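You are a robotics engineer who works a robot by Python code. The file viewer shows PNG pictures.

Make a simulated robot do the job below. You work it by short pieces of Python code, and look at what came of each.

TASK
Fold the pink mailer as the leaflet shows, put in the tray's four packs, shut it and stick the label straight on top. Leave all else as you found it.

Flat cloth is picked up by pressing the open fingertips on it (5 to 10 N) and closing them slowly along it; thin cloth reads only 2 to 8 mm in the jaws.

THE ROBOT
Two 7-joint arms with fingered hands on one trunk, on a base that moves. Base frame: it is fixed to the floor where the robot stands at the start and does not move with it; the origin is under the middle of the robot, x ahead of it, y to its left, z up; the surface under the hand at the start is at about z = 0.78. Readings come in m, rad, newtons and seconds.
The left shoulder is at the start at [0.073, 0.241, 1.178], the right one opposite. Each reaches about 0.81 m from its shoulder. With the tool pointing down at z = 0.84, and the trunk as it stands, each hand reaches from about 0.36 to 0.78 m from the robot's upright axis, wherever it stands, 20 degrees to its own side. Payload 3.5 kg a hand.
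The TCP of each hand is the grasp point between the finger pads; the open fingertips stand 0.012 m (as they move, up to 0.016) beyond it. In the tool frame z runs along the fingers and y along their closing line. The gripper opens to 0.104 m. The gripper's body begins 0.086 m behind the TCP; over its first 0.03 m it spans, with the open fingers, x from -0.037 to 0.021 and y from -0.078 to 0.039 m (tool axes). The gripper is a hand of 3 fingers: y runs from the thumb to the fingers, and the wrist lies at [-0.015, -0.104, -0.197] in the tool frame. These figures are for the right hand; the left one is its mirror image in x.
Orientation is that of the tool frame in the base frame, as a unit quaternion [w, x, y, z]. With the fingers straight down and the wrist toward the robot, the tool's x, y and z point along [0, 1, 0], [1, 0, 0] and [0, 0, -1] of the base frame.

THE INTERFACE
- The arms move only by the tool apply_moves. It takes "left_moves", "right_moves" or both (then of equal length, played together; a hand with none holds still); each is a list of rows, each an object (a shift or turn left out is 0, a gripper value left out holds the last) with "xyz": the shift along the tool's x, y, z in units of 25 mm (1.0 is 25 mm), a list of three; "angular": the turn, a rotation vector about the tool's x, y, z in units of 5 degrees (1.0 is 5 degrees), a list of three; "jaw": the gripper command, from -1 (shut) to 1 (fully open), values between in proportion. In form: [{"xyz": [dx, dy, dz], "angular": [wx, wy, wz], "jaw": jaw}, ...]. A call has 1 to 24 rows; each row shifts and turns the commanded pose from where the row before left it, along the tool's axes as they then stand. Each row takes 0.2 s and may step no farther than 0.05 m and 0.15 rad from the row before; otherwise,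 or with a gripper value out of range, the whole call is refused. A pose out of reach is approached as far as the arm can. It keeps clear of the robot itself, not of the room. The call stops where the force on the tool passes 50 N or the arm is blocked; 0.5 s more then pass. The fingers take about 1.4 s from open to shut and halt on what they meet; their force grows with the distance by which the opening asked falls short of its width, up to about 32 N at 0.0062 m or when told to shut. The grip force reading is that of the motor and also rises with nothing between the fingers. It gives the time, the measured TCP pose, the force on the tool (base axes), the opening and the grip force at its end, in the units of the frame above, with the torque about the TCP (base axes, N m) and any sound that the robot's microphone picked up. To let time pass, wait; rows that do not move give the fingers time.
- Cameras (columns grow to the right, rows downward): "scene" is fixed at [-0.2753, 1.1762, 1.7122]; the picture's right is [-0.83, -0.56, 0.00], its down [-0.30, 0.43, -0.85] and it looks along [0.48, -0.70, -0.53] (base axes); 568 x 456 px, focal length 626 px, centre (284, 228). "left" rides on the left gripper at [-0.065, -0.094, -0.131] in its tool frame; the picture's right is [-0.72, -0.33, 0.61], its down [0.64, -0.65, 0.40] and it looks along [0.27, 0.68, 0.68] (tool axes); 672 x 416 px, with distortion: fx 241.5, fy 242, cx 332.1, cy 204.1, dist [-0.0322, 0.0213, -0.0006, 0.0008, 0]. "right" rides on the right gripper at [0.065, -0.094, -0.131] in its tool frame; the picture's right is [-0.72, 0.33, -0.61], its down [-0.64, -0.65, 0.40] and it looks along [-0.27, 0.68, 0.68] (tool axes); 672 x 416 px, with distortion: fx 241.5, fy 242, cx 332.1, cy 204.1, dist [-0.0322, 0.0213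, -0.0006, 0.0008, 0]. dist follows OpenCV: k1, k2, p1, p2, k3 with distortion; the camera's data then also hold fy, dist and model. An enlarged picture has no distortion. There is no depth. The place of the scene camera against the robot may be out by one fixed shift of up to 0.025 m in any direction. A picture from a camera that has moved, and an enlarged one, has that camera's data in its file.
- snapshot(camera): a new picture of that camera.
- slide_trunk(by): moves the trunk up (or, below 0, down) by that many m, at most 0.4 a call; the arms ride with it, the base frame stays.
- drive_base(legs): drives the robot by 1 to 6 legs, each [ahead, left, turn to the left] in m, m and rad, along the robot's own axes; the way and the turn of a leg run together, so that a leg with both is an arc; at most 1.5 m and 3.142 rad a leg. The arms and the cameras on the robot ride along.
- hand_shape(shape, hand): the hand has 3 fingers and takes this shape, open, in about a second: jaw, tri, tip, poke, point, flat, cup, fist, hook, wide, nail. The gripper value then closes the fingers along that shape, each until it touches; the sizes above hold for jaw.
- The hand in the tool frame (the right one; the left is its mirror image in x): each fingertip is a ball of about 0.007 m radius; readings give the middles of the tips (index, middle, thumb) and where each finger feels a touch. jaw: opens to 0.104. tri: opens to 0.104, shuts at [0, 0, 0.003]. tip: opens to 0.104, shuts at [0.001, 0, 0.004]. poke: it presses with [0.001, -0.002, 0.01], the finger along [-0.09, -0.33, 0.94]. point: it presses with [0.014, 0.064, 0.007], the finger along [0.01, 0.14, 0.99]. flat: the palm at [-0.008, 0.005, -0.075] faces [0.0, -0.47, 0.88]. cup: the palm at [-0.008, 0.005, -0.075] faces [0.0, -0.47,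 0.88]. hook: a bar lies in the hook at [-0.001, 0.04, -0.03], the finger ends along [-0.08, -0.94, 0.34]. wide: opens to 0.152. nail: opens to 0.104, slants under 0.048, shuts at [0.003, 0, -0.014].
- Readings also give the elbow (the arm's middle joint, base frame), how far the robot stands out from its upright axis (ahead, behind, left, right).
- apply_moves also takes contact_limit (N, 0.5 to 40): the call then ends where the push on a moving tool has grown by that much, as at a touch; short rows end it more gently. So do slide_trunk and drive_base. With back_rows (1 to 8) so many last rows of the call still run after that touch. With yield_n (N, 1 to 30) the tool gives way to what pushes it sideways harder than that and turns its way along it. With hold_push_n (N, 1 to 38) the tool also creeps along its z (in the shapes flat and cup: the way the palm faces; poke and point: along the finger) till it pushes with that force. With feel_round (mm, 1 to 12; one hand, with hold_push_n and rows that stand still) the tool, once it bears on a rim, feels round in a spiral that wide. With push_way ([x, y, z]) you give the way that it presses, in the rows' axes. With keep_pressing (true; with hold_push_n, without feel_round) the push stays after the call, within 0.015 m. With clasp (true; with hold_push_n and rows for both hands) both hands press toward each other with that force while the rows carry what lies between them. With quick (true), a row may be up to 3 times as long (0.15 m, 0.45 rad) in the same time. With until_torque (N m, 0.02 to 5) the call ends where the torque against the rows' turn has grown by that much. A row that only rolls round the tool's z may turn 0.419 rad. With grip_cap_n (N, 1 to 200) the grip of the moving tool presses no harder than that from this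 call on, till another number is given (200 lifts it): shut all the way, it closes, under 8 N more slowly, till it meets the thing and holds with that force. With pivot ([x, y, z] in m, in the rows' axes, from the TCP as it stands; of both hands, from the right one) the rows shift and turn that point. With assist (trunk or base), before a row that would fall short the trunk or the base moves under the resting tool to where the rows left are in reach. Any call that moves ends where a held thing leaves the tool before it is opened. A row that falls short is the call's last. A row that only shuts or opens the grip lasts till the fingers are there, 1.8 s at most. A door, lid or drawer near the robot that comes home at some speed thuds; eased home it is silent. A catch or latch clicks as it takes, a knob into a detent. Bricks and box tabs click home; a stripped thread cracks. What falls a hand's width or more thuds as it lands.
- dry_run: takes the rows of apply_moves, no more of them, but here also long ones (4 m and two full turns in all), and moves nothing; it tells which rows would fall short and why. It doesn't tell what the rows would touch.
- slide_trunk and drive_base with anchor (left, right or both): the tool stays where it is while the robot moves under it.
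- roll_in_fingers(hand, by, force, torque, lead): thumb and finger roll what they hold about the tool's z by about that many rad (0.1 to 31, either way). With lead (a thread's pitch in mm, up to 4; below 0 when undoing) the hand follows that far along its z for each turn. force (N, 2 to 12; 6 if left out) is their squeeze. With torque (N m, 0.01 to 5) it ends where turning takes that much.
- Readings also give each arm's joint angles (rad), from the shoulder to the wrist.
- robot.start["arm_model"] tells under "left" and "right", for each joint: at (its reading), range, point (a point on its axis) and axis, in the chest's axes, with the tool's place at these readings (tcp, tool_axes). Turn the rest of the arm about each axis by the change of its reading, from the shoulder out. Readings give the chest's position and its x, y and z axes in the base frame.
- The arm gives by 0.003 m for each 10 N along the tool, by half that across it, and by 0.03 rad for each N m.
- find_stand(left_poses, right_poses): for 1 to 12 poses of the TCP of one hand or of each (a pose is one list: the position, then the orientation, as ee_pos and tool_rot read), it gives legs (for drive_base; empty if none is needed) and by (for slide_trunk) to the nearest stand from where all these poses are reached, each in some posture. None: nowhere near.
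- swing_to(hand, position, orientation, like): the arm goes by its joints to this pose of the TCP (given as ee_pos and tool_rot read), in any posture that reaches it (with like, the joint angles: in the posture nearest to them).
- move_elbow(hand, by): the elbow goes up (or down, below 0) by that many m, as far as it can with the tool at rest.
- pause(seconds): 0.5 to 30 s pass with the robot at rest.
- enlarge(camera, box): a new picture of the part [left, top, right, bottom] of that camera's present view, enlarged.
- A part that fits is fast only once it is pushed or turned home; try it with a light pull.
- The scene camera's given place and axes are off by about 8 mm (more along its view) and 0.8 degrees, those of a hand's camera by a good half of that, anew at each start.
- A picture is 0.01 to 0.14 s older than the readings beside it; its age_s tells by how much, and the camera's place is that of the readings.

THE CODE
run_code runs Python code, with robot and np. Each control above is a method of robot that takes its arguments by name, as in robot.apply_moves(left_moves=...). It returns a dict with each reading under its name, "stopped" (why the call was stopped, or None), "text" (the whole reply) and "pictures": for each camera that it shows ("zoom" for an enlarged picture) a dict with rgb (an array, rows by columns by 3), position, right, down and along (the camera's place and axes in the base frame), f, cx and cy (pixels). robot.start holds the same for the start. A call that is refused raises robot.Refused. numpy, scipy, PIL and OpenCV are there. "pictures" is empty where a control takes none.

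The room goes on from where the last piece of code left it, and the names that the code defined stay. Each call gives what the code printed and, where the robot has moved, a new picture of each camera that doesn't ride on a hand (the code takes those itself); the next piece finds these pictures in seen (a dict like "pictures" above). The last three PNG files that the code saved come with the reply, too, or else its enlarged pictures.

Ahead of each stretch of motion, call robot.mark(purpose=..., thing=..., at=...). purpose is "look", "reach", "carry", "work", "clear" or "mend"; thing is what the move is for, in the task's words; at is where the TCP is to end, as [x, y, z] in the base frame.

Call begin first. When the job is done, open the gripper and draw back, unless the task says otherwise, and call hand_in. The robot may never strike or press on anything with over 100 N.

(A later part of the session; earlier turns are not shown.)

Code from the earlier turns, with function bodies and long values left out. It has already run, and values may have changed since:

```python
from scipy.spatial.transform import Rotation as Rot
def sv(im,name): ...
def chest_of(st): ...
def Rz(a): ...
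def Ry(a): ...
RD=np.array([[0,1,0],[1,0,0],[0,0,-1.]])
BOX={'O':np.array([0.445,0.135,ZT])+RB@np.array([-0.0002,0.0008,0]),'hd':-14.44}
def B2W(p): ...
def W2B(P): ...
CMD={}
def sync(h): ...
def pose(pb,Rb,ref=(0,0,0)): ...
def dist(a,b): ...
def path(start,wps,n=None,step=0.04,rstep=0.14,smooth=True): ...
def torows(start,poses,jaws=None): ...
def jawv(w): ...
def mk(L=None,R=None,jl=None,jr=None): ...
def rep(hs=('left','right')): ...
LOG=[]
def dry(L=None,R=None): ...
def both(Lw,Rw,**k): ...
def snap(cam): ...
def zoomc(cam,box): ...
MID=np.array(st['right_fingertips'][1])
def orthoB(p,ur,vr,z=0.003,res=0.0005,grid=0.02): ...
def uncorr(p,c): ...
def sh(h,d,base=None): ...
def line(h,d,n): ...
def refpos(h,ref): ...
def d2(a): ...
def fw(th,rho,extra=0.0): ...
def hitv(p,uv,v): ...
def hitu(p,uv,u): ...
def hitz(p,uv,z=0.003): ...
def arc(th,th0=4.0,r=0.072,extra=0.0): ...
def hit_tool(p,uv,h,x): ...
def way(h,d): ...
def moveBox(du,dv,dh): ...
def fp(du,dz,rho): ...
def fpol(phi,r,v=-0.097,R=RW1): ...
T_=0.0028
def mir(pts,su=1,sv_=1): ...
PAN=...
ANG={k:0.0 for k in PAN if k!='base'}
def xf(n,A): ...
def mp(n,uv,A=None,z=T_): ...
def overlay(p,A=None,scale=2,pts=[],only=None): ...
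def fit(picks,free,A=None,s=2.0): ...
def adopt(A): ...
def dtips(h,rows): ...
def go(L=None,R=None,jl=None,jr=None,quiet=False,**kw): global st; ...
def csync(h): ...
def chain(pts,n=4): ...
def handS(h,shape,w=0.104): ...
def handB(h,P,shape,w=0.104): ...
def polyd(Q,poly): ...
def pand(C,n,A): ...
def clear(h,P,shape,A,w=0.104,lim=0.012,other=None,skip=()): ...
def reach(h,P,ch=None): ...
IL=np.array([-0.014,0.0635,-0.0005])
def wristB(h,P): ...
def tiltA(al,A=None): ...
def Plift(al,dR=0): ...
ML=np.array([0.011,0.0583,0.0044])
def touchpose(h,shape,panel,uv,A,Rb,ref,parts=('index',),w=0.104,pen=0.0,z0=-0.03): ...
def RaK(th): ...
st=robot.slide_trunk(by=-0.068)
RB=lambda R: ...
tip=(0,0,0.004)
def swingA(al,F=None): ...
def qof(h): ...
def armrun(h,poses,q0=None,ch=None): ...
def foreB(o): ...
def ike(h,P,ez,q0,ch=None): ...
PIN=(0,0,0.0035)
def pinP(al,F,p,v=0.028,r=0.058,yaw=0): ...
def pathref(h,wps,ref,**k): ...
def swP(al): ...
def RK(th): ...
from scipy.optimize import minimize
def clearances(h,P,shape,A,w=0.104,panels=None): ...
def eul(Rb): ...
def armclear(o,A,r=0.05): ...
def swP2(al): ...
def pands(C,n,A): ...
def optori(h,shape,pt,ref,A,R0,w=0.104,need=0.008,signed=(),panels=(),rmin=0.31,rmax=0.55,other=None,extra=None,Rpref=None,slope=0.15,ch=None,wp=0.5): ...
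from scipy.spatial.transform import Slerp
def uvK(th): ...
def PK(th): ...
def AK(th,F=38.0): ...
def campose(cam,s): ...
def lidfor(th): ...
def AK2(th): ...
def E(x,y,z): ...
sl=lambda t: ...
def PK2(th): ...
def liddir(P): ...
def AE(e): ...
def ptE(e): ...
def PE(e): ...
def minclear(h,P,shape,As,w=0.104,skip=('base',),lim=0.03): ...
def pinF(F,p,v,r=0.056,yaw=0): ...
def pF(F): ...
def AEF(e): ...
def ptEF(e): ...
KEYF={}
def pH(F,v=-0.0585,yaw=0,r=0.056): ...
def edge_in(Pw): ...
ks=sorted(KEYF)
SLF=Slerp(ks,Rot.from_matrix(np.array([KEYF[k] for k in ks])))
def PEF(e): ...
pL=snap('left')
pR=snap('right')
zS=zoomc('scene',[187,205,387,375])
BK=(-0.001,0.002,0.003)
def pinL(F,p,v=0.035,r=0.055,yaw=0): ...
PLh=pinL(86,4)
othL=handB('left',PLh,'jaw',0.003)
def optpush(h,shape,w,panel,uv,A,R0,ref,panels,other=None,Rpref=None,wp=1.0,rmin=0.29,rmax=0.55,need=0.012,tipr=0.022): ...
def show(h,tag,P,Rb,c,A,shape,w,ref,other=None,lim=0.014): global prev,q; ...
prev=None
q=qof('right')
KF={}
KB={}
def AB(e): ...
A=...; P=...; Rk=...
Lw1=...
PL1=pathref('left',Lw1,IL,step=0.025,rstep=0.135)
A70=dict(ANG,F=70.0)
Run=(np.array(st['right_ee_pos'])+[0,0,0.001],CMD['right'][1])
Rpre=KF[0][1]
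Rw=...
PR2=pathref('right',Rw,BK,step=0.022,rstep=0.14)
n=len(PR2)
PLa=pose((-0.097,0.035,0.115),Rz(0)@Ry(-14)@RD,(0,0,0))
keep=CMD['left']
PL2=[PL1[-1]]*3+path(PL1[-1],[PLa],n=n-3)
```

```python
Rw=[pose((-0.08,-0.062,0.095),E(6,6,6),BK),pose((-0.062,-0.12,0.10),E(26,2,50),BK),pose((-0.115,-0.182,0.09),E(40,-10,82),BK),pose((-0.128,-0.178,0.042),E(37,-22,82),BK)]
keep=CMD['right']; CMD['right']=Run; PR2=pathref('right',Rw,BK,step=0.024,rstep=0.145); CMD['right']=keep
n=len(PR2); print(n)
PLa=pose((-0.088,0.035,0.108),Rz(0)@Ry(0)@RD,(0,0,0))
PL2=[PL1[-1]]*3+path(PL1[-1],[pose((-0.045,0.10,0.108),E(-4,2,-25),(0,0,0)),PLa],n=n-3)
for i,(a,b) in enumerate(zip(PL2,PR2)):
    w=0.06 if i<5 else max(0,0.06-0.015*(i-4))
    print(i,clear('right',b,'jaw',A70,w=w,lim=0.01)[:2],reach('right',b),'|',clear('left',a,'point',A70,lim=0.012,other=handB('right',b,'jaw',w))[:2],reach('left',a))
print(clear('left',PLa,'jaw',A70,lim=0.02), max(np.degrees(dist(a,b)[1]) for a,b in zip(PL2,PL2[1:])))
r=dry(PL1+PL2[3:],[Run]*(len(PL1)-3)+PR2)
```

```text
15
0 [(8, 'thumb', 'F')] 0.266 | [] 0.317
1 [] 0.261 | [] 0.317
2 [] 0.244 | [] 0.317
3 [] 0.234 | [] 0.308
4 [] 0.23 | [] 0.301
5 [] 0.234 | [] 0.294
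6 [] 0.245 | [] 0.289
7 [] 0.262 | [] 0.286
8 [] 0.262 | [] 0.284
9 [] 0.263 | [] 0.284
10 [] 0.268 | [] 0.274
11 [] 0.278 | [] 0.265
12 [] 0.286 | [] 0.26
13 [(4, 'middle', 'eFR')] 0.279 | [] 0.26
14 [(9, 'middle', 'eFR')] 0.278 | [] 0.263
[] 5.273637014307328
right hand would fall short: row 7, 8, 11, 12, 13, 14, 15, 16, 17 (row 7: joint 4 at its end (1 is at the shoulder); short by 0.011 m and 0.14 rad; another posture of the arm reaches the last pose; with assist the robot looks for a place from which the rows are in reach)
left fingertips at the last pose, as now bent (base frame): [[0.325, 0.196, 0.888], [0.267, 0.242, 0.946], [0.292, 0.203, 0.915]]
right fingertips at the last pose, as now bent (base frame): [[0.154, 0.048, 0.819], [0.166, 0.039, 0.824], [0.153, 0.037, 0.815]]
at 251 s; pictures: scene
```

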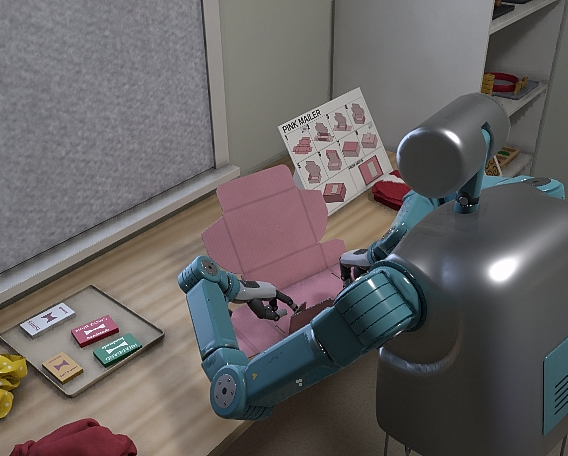

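```python
def AB(e): return dict(ANG,eKR=e,K=float(np.interp(e,[0,30,90,160],[61,63,61,55])))
KB={}; Rk=E(33,22,55); prev=None; q=qof('right')
for e in(0,30,60,90,120,145,162):
    A=AB(e); hh=np.interp(e,[0,60,162],[0.04,0.032,0.028])
    P,Rk,c=optpush('right','jaw',0.0,'eKR',(0.0795+hh,-0.174),A,Rk,BK,['F','K','eFR','oR','iR','dR','lid'],other=othL,rmax=0.555,Rpref=E(np.interp(e,[0,90,160],[35,42,25]),np.interp(e,[0,90,160],[25,0,-12]),np.interp(e,[0,160],[55,60])))
    KB[e]=(P,Rk); show('right',e,P,Rk,c,A,'jaw',0.0,BK,othL)
R0k=KB[0][1]; p0=W2B(KB[0][0][0]+KB[0][0][1]@np.array(BK))
Rw=[pose((-0.075,-0.062,0.098),E(5,8,4),BK),pose((0.0,-0.13,0.10),E(22,12,30),BK),pose((0.085,-0.232,0.065),E(36,18,45),BK),pose(p0+[0.018,-0.045,0.005],R0k,BK),pose(p0+[0.012,0,-0.002],R0k,BK)]
keep=CMD['right']; CMD['right']=Run; PR2=pathref('right',Rw,BK,step=0.03,rstep=0.145); CMD['right']=keep
n=len(PR2); print(n)
PL2=[PL1[-1]]*3+path(PL1[-1],[pose((-0.045,0.10,0.108),E(-4,2,-25),(0,0,0)),PLa],n=n-3)
for i,(a,b) in enumerate(zip(PL2,PR2)):
    w=0.06 if i<4 else max(0,0.06-0.015*(i-3))
    print(i,clear('right',b,'jaw',A70,w=w,lim=0.012)[:2],reach('right',b),'|',clear('left',a,'point',A70,lim=0.012,other=handB('right',b,'jaw',w))[:2],reach('left',a))
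r=dry(PL1+PL2[3:],[Run]*(len(PL1)-3)+PR2)
Rn=Rz(20)@E(72,0,0)
seq=PR2[1::2]+[PR2[-1]]+[KB[e][0] for e in(0,60,120,162)]+[pose((0.04,-0.14,0.12),E(45,0,40),BK),pose((0.10,-0.22,0.12),Rn,(0,0,0)),pose((0.0,-0.13,0.15),Rn,(0,0,0)),pose((0.0,-0.22,0.13),E(55,0,40),(0,0,0)),pose((-0.128,-0.2,0.08),E(40,-15,78),BK)]+[KF[e][0] for e in(0,60,150)]
r=dry(None,seq)
```

```text
0 [38. 23. 56.] 0.07 [ 0.113 -0.174  0.028] [ 0.148 -0.373  0.131] 0.556 m 0.67 j5 [(-1, 'thumb', 'eKR'), (3, 'index', 'eKR'), (12, 'index', 'dR')] (0.081, 'table')
30 [39. 22. 54.] 0.01 [ 0.084 -0.175  0.04 ] [ 0.111 -0.376  0.14 ] 0.52 m 0.65 j4 [(0, 'index', 'eKR'), (7, 'thumb', 'eKR')] (0.09, 'table')
60 [42. 15. 54.] 0.04 [ 0.061 -0.162  0.048] [ 0.063 -0.369  0.139] 0.475 m 0.64 j4 [(0, 'index', 'eKR'), (11, 'thumb', 'eKR'), (13, 'middle', 'eKR')] (0.089, 'table')
90 [44.  7. 55.] 0.04 [ 0.047 -0.135  0.055] [ 0.025 -0.345  0.136] 0.439 m 0.67 j4 [(0, 'index', 'eKR'), (5, 'middle', 'eKR'), (12, 'thumb', 'eKR')] (0.086, 'table')
120 [41. -0. 57.] 0.04 [ 0.05  -0.104  0.055] [ 0.002 -0.308  0.142] 0.412 m 0.74 j3 [(0, 'middle', 'eKR'), (2, 'index', 'eKR'), (10, 'thumb', 'eKR')] (0.092, 'table')
145 [35. -5. 58.] 0.04 [ 0.059 -0.085  0.05 ] [-0.002 -0.277  0.154] 0.401 m 0.69 j3 [(0, 'middle', 'eKR'), (7, 'index', 'eKR'), (12, 'thumb', 'eKR')] (0.101, 'eFR')
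162 [30. -9. 59.] 0.02 [ 0.069 -0.074  0.043] [-0.003 -0.255  0.159] 0.399 m 0.68 j3 [(0, 'middle', 'eKR'), (10, 'index', 'eKR'), (11, 'thumb', 'eKR')] (0.094, 'eFR')
14
0 [(8, 'thumb', 'F')] 0.272 | [] 0.317
1 [] 0.274 | [] 0.317
2 [] 0.27 | [] 0.317
3 [] 0.279 | [] 0.307
4 [] 0.299 | [] 0.299
5 [] 0.328 | [] 0.293
6 [] 0.359 | [] 0.288
7 [] 0.393 | [] 0.285
8 [] 0.431 | [] 0.284
9 [] 0.471 | [] 0.278
10 [] 0.514 | [] 0.267
11 [] 0.559 | [] 0.261
12 [] 0.575 | [] 0.26
13 [(11, 'thumb', 'eKR')] 0.567 | [] 0.263
every row is in reach
left fingertips at the last pose, as now bent (base frame): [[0.325, 0.195, 0.888], [0.267, 0.241, 0.946], [0.292, 0.202, 0.915]]
right fingertips at the last pose, as now bent (base frame): [[0.392, -0.037, 0.809], [0.404, -0.045, 0.801], [0.389, -0.047, 0.804]]
every row is in reach
right fingertips at the last pose, as now bent (base frame): [[0.267, 0.107, 0.82], [0.282, 0.101, 0.818], [0.267, 0.097, 0.815]]
at 251 s; pictures: scene
```

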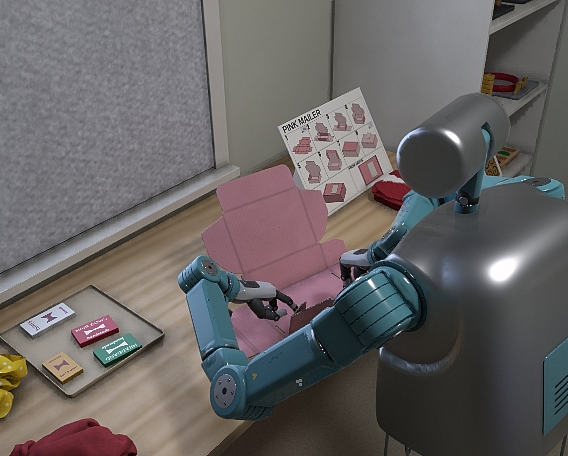

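```python
robot.mark(purpose='clear',thing='pink mailer front left ear',at=PL1[-1][0].tolist())
go(L=PL1,quiet=True)
robot.mark(purpose='clear',thing='pink mailer front wall',at=Run[0].tolist())
go(R=[Run,Run],jr=[None,jawv(0.068)],quiet=True,grip_cap_n=10); print(st['right_gripper_width'])
assert st['right_gripper_width']>0.055
robot.mark(purpose='reach',thing='pink mailer back right ear',at=PR2[-1][0].tolist())
go(L=PL2,R=PR2,jr=[None]*4+[-1]*(n-4),quiet=True)
robot.mark(purpose='reach',thing='pink mailer front wall',at=PLh[0].tolist())
st=robot.hand_shape(shape='jaw',hand='left'); LOG.append(st); rep()
ANG['F']=70.
pL=snap('left'); pR=snap('right'); zS=zoomc('scene',[167,155,427,375])
sv(overlay(zS),'a.png'); sv(overlay(pL),'b.png'); sv(overlay(pR),'c.png')
```

```text
0.0668
t 259.5 stopped: None
left tcp [-0.0889  0.033   0.1084] err [-0.9 -2.   0.4] 0.12 F [-0.1  0.3  0.2] w 0.0957 gf 0.0 elb [-0.15  0.31  0.21]
   tips [[-30.3, 27.6, 105.3], [-33.4, 44.0, 103.4], [-142.7, 30.8, 105.3]]
right tcp [ 0.126  -0.1786  0.028 ] err [ 1.2 -1.6 -0.5] 0.12 F [ 0.3  0.  -0.1] w 0.0 gf 9.8 elb [-0.11 -0.39  0.21]
   tips [[122.1, -173.1, 28.9], [134.1, -179.0, 19.6], [123.1, -181.5, 24.5]]
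at 262 s; pictures: scene, a.png, b.png, c.png
```

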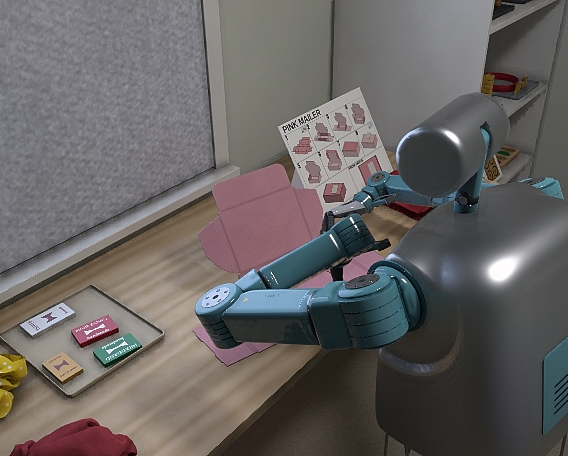

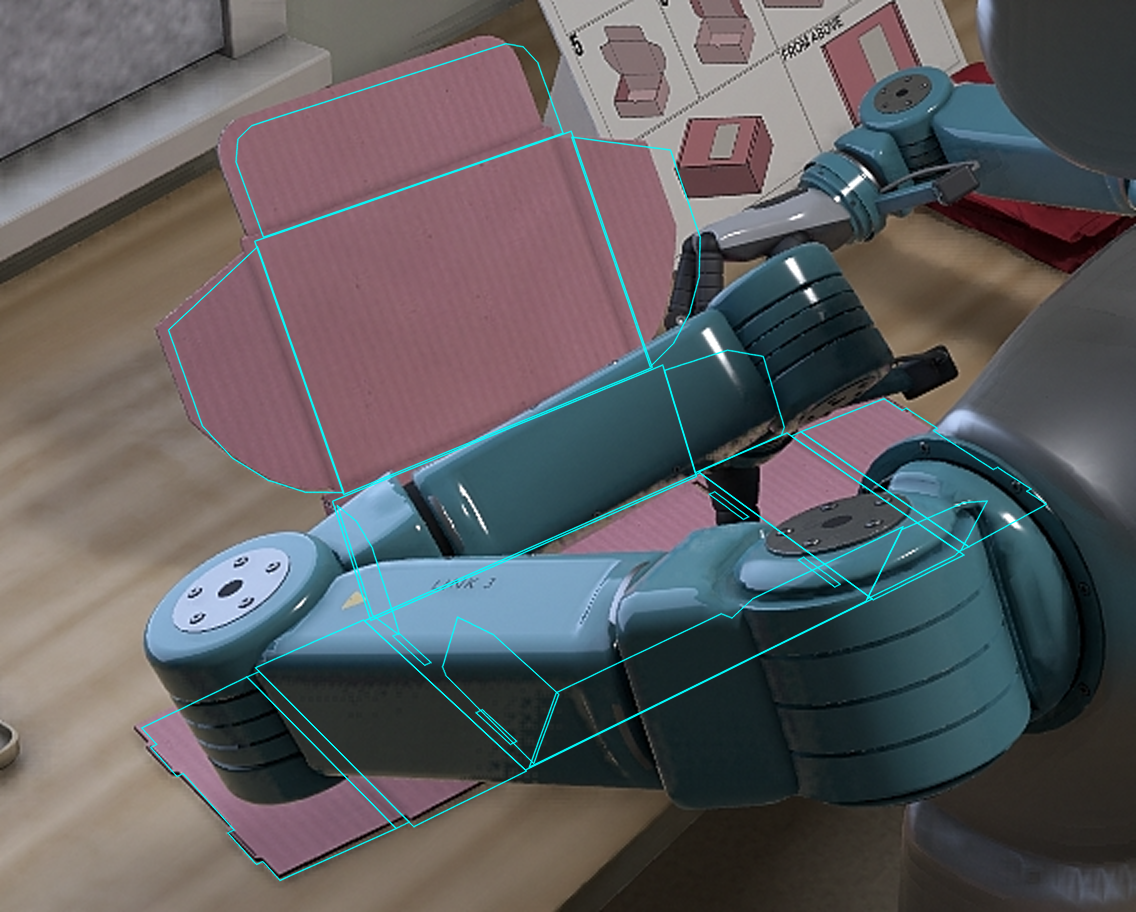

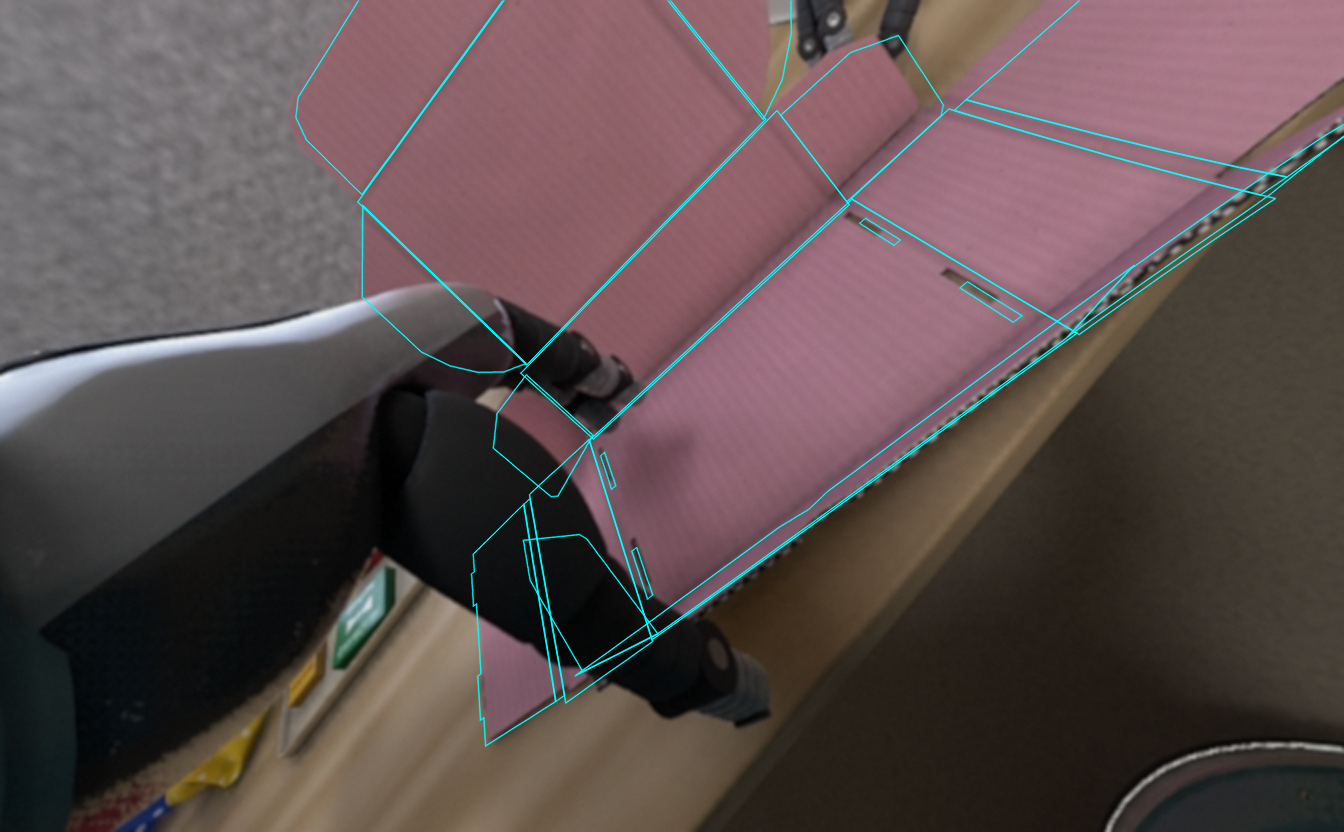

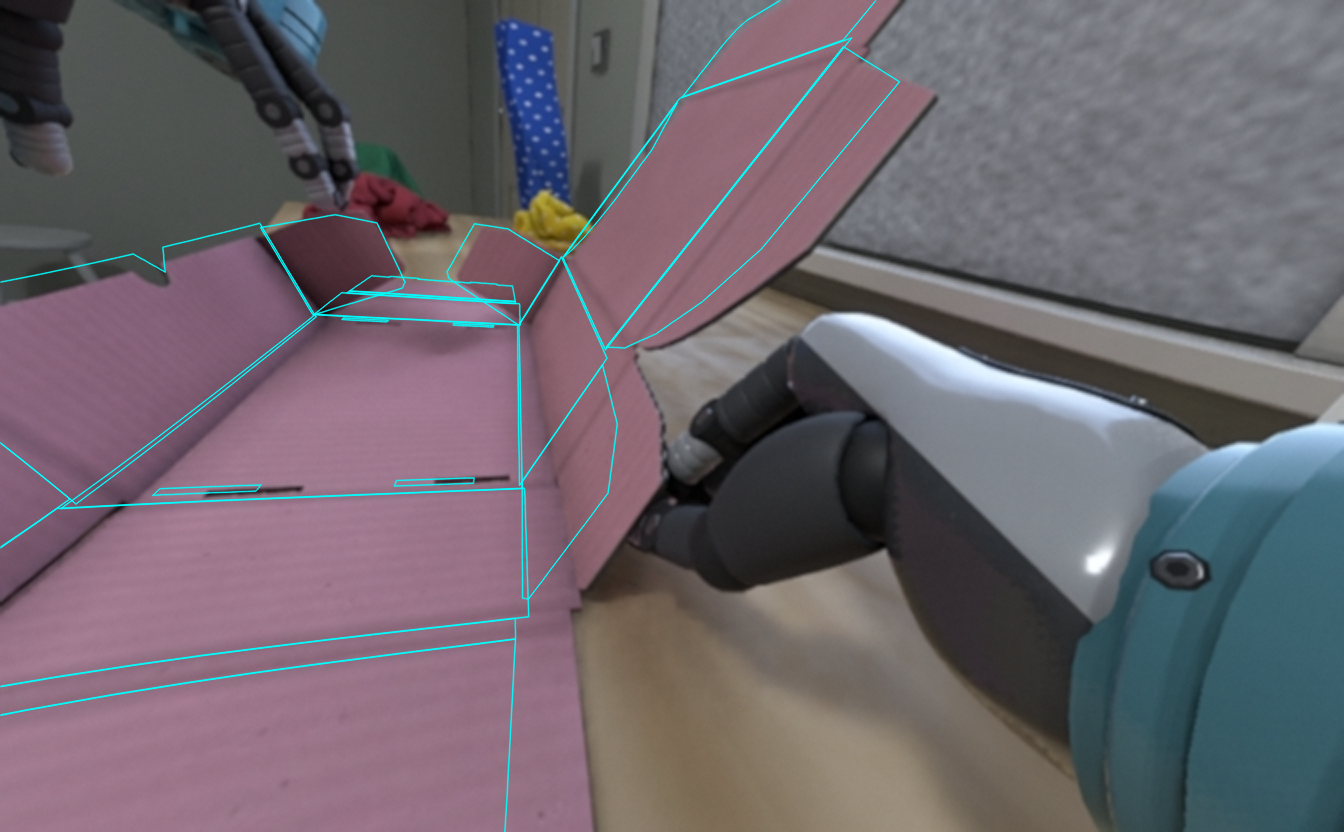

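```python
picks=[(zS,'iL',(-0.073,0.2737),(279,875)),(zS,'iL',(0.073,0.2737),(136,727)),(zS,'dL',(0.277,0.176),(156,330)),(zS,'lid',(0.3085,0.113),(243,237)),(zS,'dR',(0.277,-0.176),(644,141)),
(pL,'base',(0.058,-0.1168),(847,214)),(pL,'base',(-0.0254,-0.1168),(944,272)),(pL,'eKR',(0.1337,-0.1945),(877,37)),(pL,'iL',(-0.073,0.2737),(487,738)),
(pR,'base',(-0.058,-0.1168),(205,493)),(pR,'base',(-0.0254,-0.1168),(302,488)),(pR,'base',(0.058,-0.1168),(508,477)),(pR,'oR',(0.0805,-0.197),(581,607)),(pR,'dR',(0.277,-0.176),(935,97)),(pR,'lid',(0.154,-0.113),(640,349)),(pR,'F',(-0.1522,0.121),(256,236)),(pR,'F',(-0.1522,0.011),(172,260)),(pR,'F',(-0.1522,-0.011),(133,270)),(pR,'eFL',(-0.1337,0.1945),(378,222)),(pR,'eKL',(0.1337,0.1945),(484,227))]
A1=fit(picks,['du','dv','dh','F','K','lid','dR','eFL','eKL'],dict(ANG,F=62,du=10))
sv(overlay(pL,A1),'b.png'); sv(overlay(pR,A1),'c.png'); adopt(A1); print(BOX)
print({n:round(1000*float(edge_in(B2W((*p,0))))) for n,p in dict(iRc=(-0.073,-0.2737),iRm=(-0.075,-0.245),FR=(-0.0795,-0.1245),F0=(-0.0795,0)).items()})
```

```text
{'du': np.float64(11.9), 'dv': np.float64(-0.3), 'dh': np.float64(1.7), 'F': np.float64(62.0), 'K': np.float64(61.1), 'lid': np.float64(-2.3), 'dR': np.float64(-0.9), 'eFL': np.float64(79.3), 'eKL': np.float64(74.0)} res mm [ 0.8 -0.5 -0.2 -0.7  0.3 -1.8 -0.5  0.3  1.7  0.9 -0.7 -0.4 -0.5 -1.5 -1.6 -0.6  0.5 -0.1 -0.6 -0.1 -0.3 -0.1  0.3  0.2  0.2 -0.5  0.   0.4 -1.4 -0.2  0.9
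 -6.3 -4.4 -2.7  4.4 -4.1 -6.5 -7.5  0.1 -2.2]
{'O': array([0.3521, 0.162 , 0.78  ]), 'hd': np.float64(-18.68133587935438)}
{'iRc': -4, 'iRm': 0, 'FR': 25, 'F0': 54}
at 262 s; pictures: b.png, c.png
```

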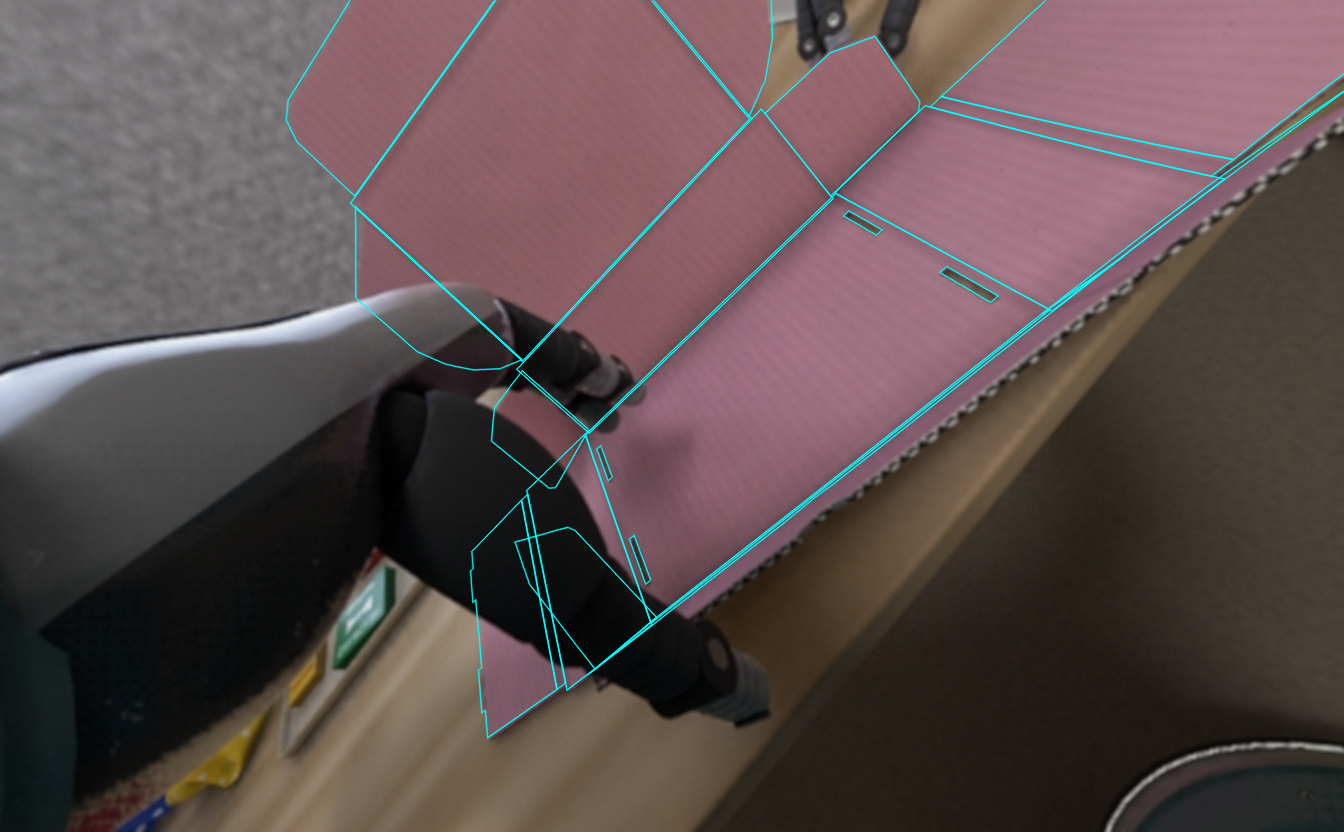

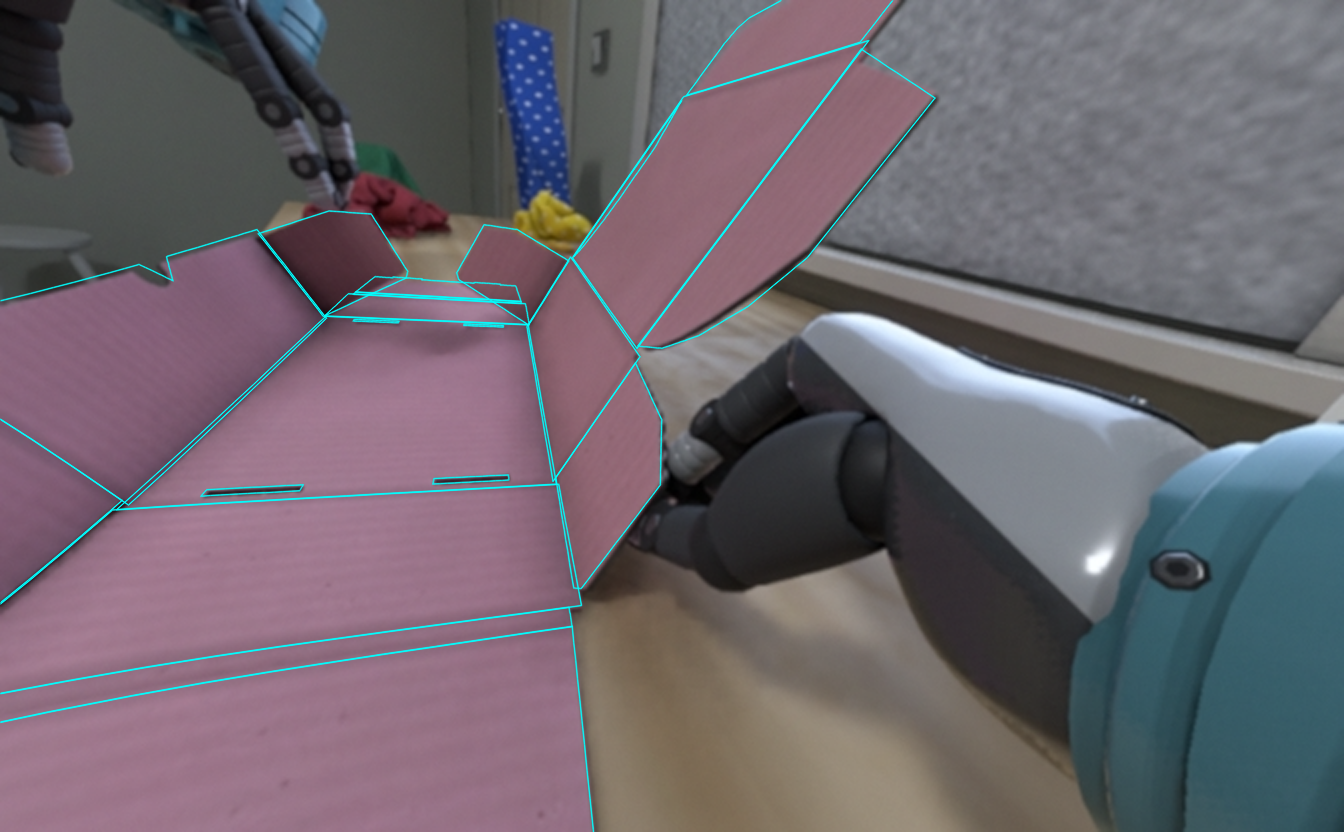

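```python
import inspect
for k,v in PAN.items(): print(k,v[:3],np.round(v[3],4).tolist() if k in('base','F','K','eFR','eKR','oR','bR','iR') else '')
rep()
zs=zoomc('scene',[167,155,427,375]); pl=snap('left'); pr=snap('right')
sv(overlay(zs),'a.png'); sv(overlay(pl),'b.png'); sv(overlay(pr),'c.png')
```

```text
base (None, None, None) [[-0.0795, -0.1245], [-0.0795, 0.1245], [0.0795, 0.1245], [0.0795, -0.1245]]
F ('base', (-0.0795, 0), (0, 1, 0)) [[-0.0795, -0.121], [-0.1522, -0.121], [-0.1522, -0.011], [-0.1412, 0.0], [-0.1522, 0.011], [-0.1522, 0.121], [-0.0795, 0.121]]
K ('base', (0.0795, 0), (0, -1, 0)) [[0.0795, -0.121], [0.153, -0.121], [0.153, 0.121], [0.0795, 0.121]]
lid ('K', (0.154, 0), (0, -1, 0)) 
tuck ('lid', (0.309, 0), (0, -1, 0)) 
eFL ('F', (0, 0.12), (1, 0, 0)) 
eKL ('K', (0, 0.12), (1, 0, 0)) 
dL ('lid', (0, 0.111), (1, 0, 0)) 
oL ('base', (0, 0.1245), (1, 0, 0)) 
bL ('oL', (0, 0.197), (1, 0, 0)) 
iL ('bL', (0, 0.205), (1, 0, 0)) 
eFR ('F', (0, -0.12), (-1, 0, 0)) [[-0.082, -0.121], [-0.082, -0.1906], [-0.086, -0.1945], [-0.1337, -0.1945], [-0.1462, -0.17], [-0.1495, -0.121]]
eKR ('K', (0, -0.12), (-1, 0, 0)) [[0.082, -0.121], [0.082, -0.1906], [0.086, -0.1945], [0.1337, -0.1945], [0.1462, -0.17], [0.1495, -0.121]]
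dR ('lid', (0, -0.111), (-1, 0, 0)) 
oR ('base', (0, -0.1245), (-1, 0, 0)) [[-0.0805, -0.1245], [-0.0805, -0.197], [0.0805, -0.197], [0.0805, -0.1245]]
bR ('oR', (0, -0.197), (-1, 0, 0)) [[-0.0762, -0.197], [-0.0762, -0.205], [0.0762, -0.205], [0.0762, -0.197]]
iR ('bR', (0, -0.205), (-1, 0, 0)) [[-0.0762, -0.205], [-0.073, -0.2737], [-0.056, -0.2737], [-0.056, -0.2775], [-0.027, -0.2775], [-0.027, -0.2737], [0.027, -0.2737], [0.027, -0.2775], [0.056, -0.2775], [0.056, -0.2737], [0.073, -0.2737], [0.0762, -0.205]]
t 259.5 stopped: None
left tcp [-0.0997  0.0363  0.1084] err [-0.9 -1.9  0.4] 0.12 F [-0.1  0.3  0.2] w 0.0957 gf 0.0 elb [-0.15  0.31  0.21]
   tips [[-41.3, 29.1, 105.3], [-44.0, 45.6, 103.4], [-153.5, 35.6, 105.3]]
right tcp [ 0.1087 -0.1817  0.028 ] err [ 1.2 -1.7 -0.5] 0.12 F [ 0.3  0.  -0.1] w 0.0 gf 9.8 elb [-0.13 -0.38  0.21]
   tips [[104.9, -176.1, 28.9], [116.8, -182.4, 19.6], [105.7, -184.5, 24.5]]
at 265 s; pictures: a.png, b.png, c.png
```

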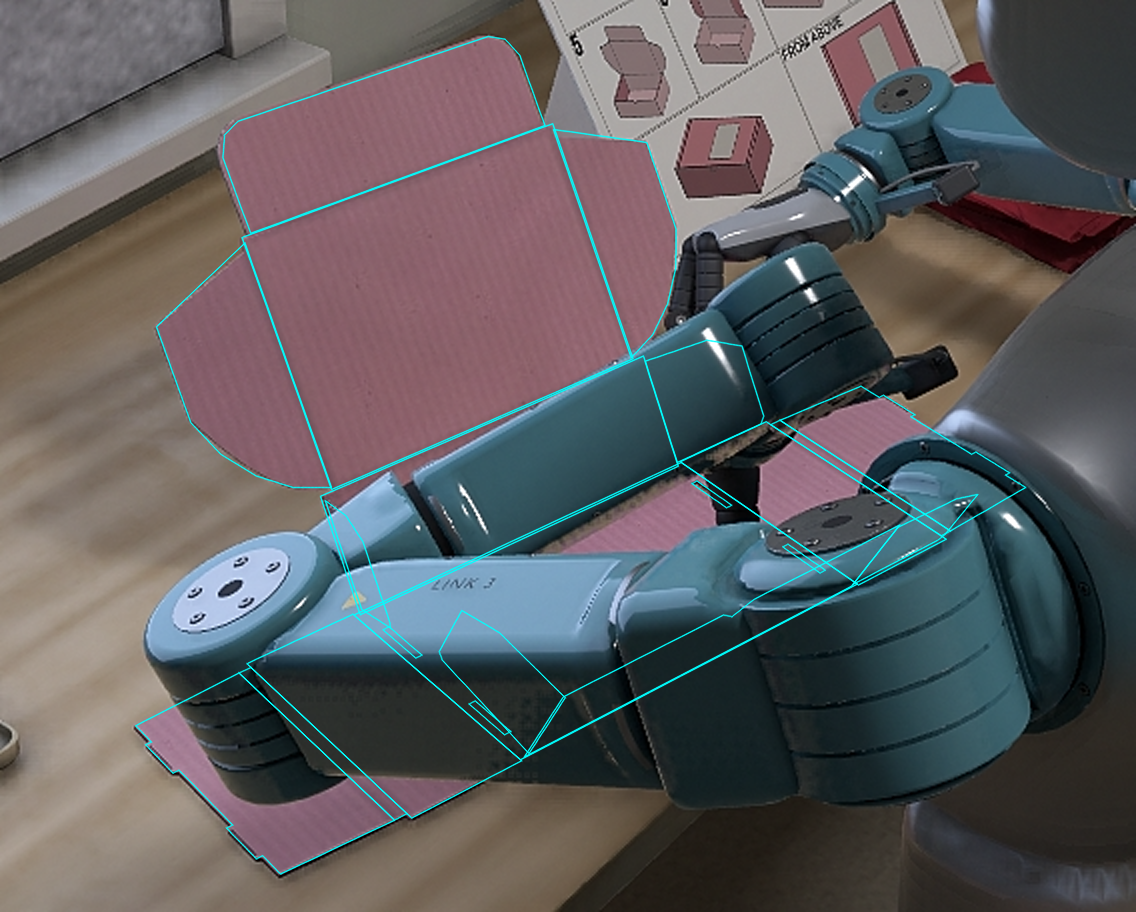

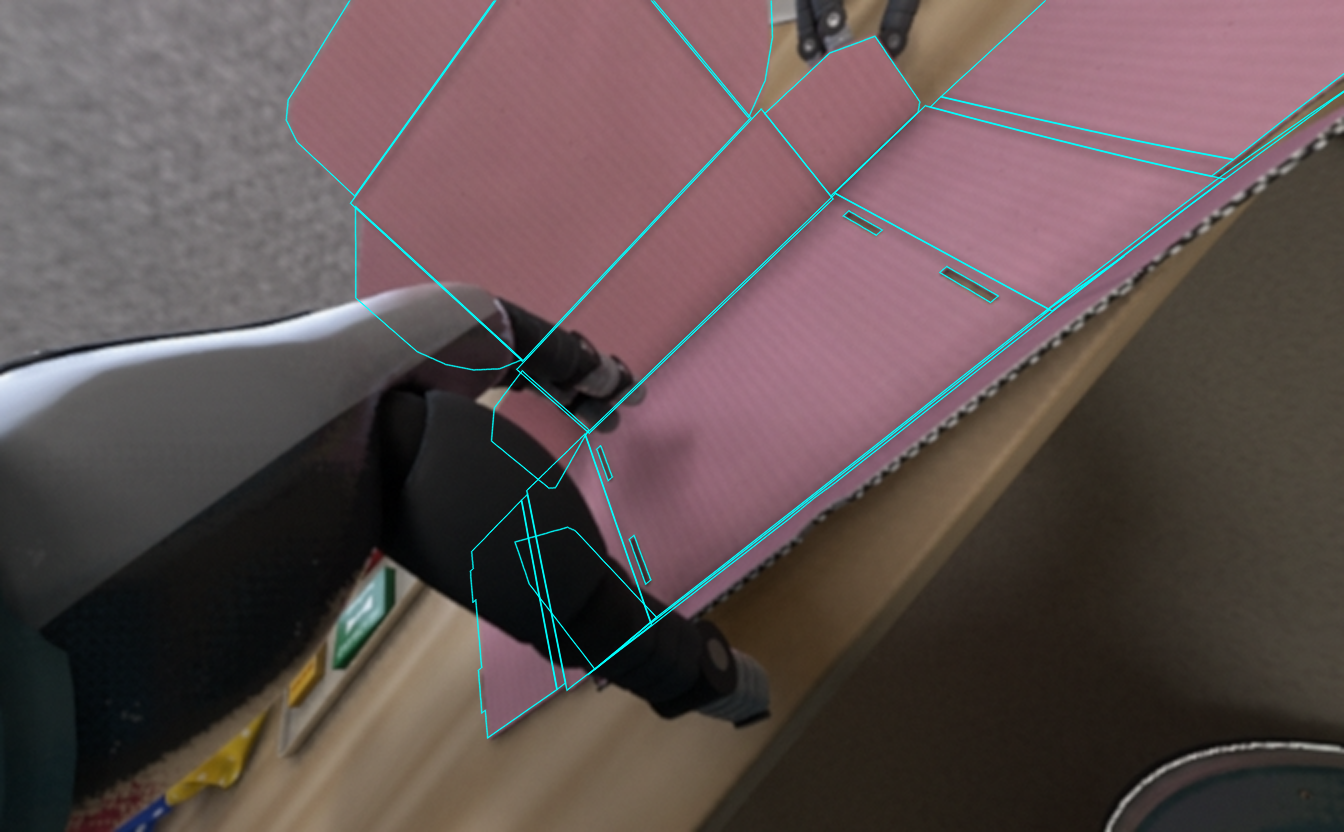

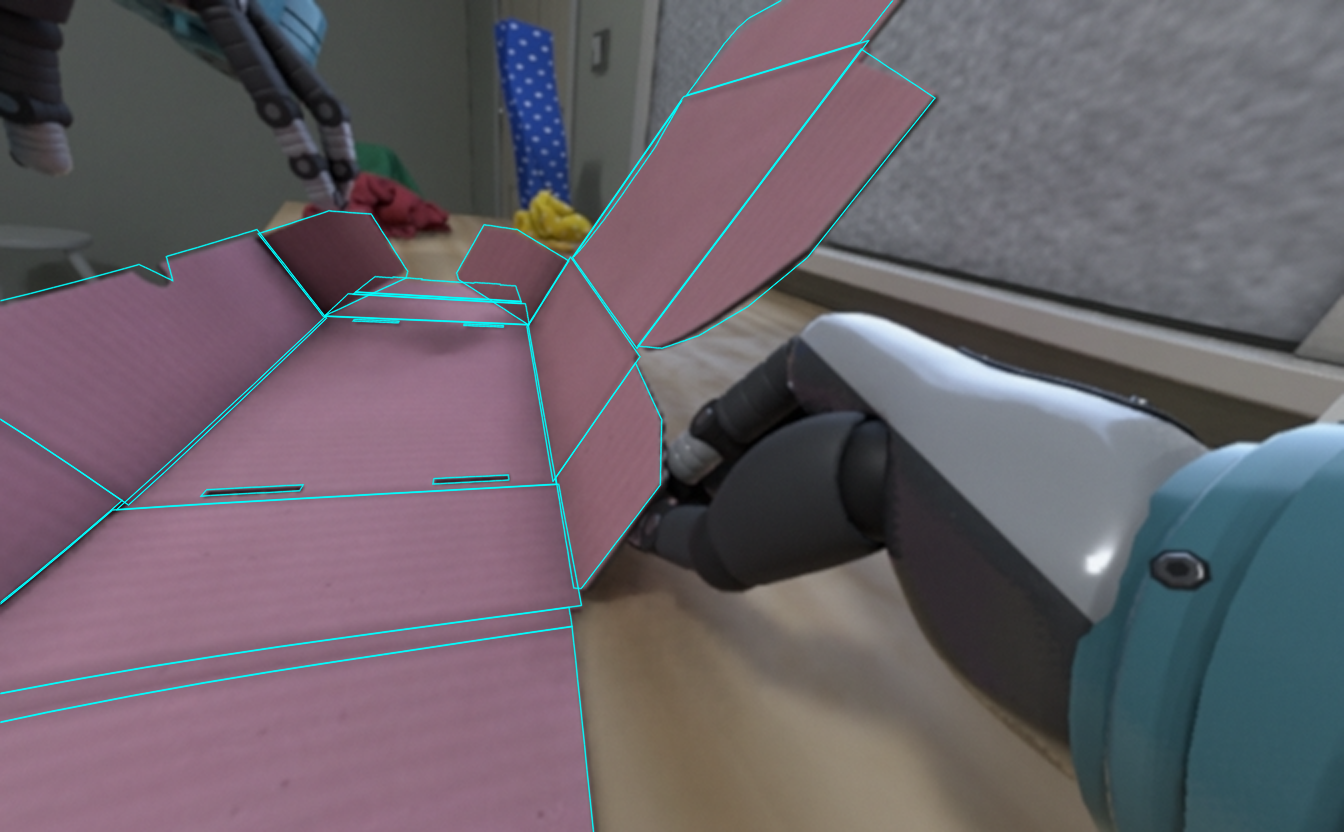

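```python
import copy
BOX0=copy.deepcopy(BOX)
for F,p in[(59,25),(59,15),(59,8)]:
    P=pinL(F,p); print(F,p,reach('left',P),clear('left',P,'jaw',dict(ANG,F=F),w=0.104,lim=0.01))
def setbox(x,y,hd): BOX['O']=np.array([x,y,0.78]); BOX['hd']=hd
for (x,y,hd) in[(0.332,0.167,-21),(0.332,0.160,-21),(0.334,0.150,-22),(0.334,0.150,-24)]:
    setbox(x,y,hd)
    print((x,y,hd),'edge_in mm: iR corner',round(edge_in(B2W((-0.073,-0.2737,0)))*1000),'oR top corner',round(edge_in(B2W((-0.0805,-0.197,0)))*1000),'crease end',round(edge_in(B2W((-0.0795,-0.1245,0)))*1000),'pin',round(edge_in(B2W((-0.0795,0.035,0)))*1000),
      [reach('left',pinL(88,p)) for p in(0,3,8)])
BOX.update(copy.deepcopy(BOX0))
print(type(KB), KB if not isinstance(KB,(list,dict)) else (len(KB)))
for k in (KB.items() if isinstance(KB,dict) else enumerate(KB)):
    print(k[0], type(k[1]), [np.shape(x) for x in k[1]])
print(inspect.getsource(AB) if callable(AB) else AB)
print(BK,tip,MID,ML)
```

```text
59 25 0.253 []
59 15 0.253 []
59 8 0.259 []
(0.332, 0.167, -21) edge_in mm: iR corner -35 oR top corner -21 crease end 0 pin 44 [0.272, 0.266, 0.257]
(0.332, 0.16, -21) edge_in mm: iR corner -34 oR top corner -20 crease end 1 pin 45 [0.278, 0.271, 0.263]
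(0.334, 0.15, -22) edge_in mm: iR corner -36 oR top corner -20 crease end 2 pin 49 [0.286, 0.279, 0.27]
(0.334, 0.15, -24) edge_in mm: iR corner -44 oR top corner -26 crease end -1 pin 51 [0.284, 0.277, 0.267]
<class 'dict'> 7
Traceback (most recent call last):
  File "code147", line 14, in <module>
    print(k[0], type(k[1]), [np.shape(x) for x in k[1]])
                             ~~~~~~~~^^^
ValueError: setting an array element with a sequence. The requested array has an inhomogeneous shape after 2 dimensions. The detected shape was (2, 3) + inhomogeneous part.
at 265 s; pictures: none, as the robot has not moved
```

```python
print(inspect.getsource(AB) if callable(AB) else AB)
print(BK,tip,MID,ML)
for k,v in KB.items(): print('KB',k,eul(v[1]),np.round(W2B(v[0][0]+v[0][1]@BK),3),len(v))
for k,v in KF.items(): print('KF',k,eul(v[1]),np.round(W2B(v[0][0]+v[0][1]@BK),3),len(v))
print(BOX)
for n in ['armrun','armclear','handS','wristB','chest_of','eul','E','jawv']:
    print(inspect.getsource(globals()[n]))
print(st['left_joints'] if 'left_joints' in st else list(st.keys()))
```

```text
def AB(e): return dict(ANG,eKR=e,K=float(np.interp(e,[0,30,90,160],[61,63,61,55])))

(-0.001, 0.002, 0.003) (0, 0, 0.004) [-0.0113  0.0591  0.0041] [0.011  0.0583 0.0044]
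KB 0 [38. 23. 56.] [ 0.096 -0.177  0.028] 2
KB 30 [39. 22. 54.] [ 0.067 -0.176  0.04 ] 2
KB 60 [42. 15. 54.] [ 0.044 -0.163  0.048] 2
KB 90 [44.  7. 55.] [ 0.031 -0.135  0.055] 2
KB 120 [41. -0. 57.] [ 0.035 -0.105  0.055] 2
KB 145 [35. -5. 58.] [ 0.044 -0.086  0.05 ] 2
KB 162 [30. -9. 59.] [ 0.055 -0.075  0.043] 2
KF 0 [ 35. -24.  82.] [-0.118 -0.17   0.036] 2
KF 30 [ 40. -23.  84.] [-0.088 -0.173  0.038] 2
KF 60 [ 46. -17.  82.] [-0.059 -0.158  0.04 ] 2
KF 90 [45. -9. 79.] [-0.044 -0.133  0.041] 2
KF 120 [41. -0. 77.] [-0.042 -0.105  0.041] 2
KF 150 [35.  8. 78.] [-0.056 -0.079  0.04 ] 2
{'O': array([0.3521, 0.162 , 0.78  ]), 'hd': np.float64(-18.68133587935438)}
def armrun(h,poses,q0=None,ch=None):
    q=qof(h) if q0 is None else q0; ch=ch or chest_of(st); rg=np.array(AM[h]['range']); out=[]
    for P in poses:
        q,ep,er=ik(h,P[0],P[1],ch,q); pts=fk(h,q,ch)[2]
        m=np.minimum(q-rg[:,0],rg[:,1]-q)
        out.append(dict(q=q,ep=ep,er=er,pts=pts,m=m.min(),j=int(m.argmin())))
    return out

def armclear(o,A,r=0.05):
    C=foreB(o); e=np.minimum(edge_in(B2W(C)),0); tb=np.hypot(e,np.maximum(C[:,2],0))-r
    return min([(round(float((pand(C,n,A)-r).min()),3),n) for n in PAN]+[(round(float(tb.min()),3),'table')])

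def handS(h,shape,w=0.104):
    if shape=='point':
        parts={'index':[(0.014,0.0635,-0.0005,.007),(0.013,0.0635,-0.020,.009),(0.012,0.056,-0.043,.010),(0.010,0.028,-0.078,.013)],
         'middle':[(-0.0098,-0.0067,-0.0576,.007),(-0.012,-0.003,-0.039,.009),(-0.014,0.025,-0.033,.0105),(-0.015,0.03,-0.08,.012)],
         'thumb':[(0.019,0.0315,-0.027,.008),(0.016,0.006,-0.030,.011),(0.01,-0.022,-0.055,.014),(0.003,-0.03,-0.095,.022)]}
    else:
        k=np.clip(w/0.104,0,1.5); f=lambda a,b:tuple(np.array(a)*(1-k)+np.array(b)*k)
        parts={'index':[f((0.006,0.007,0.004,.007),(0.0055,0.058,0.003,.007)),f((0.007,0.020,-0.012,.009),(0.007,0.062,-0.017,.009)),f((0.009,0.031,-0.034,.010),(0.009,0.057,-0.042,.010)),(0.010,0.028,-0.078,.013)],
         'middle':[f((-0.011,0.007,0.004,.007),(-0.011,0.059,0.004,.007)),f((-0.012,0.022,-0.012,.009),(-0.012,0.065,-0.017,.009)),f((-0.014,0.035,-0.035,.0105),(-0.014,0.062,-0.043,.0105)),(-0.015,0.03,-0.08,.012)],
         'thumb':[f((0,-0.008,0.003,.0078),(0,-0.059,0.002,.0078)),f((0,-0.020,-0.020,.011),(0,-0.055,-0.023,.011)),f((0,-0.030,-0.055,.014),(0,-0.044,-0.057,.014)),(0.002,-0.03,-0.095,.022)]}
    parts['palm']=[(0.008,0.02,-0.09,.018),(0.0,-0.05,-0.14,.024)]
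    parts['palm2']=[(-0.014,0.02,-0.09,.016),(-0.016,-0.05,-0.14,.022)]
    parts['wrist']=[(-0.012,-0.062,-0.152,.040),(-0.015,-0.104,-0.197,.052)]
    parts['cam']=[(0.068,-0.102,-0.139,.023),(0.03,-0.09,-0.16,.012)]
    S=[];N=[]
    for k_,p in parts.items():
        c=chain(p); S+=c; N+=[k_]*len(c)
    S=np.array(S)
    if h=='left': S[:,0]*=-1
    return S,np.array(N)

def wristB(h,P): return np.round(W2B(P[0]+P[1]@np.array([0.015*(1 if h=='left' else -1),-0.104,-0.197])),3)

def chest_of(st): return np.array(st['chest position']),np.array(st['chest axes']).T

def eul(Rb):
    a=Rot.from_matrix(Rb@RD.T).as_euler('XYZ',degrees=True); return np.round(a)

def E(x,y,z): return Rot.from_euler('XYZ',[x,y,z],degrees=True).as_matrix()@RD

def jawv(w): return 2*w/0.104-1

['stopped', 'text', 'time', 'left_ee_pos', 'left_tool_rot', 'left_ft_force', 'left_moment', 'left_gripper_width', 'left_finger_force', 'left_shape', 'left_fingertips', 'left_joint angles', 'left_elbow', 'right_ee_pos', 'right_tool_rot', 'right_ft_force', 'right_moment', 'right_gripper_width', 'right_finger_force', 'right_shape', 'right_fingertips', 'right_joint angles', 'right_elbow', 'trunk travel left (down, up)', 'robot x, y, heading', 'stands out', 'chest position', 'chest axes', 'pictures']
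at 265 s; pictures: none, as the robot has not moved
```

```python
P=pinL(60,14)
robot.mark(purpose='reach',thing='front wall of the mailer',at=P[0].tolist())
rows=path(CMD['left'],[P],n=4)
go(L=rows+[P],jl=[0.8,0.6,0.3,0.0,-1],grip_cap_n=26)
zs=zoomc('scene',[167,155,427,375]); pl=snap('left'); pr=snap('right')
sv(overlay(pl),'b.png'); sv(overlay(pr),'c.png')
```

```text
t 266.7 stopped: None
left tcp [-0.1078  0.0344  0.0594] err [ 0.  -0.6  7. ] 1.98 F [ 1.   0.  -0.3] w 0.056 gf 6.9 elb [-0.15  0.31  0.21]
   tips [[-73.4, 28.8, 62.8], [-72.7, 45.0, 63.0], [-140.5, 34.3, 49.1]]
   >> left hand out of reach, approached as far as the arm can: row 4 (row 4: the arm would meet the robot's body; short by 0.008 m and 0.035 rad)
   >> left joints allow a turn about the tool's z of: [1.571, 0.0]
at 267 s; pictures: scene, b.png, c.png
```

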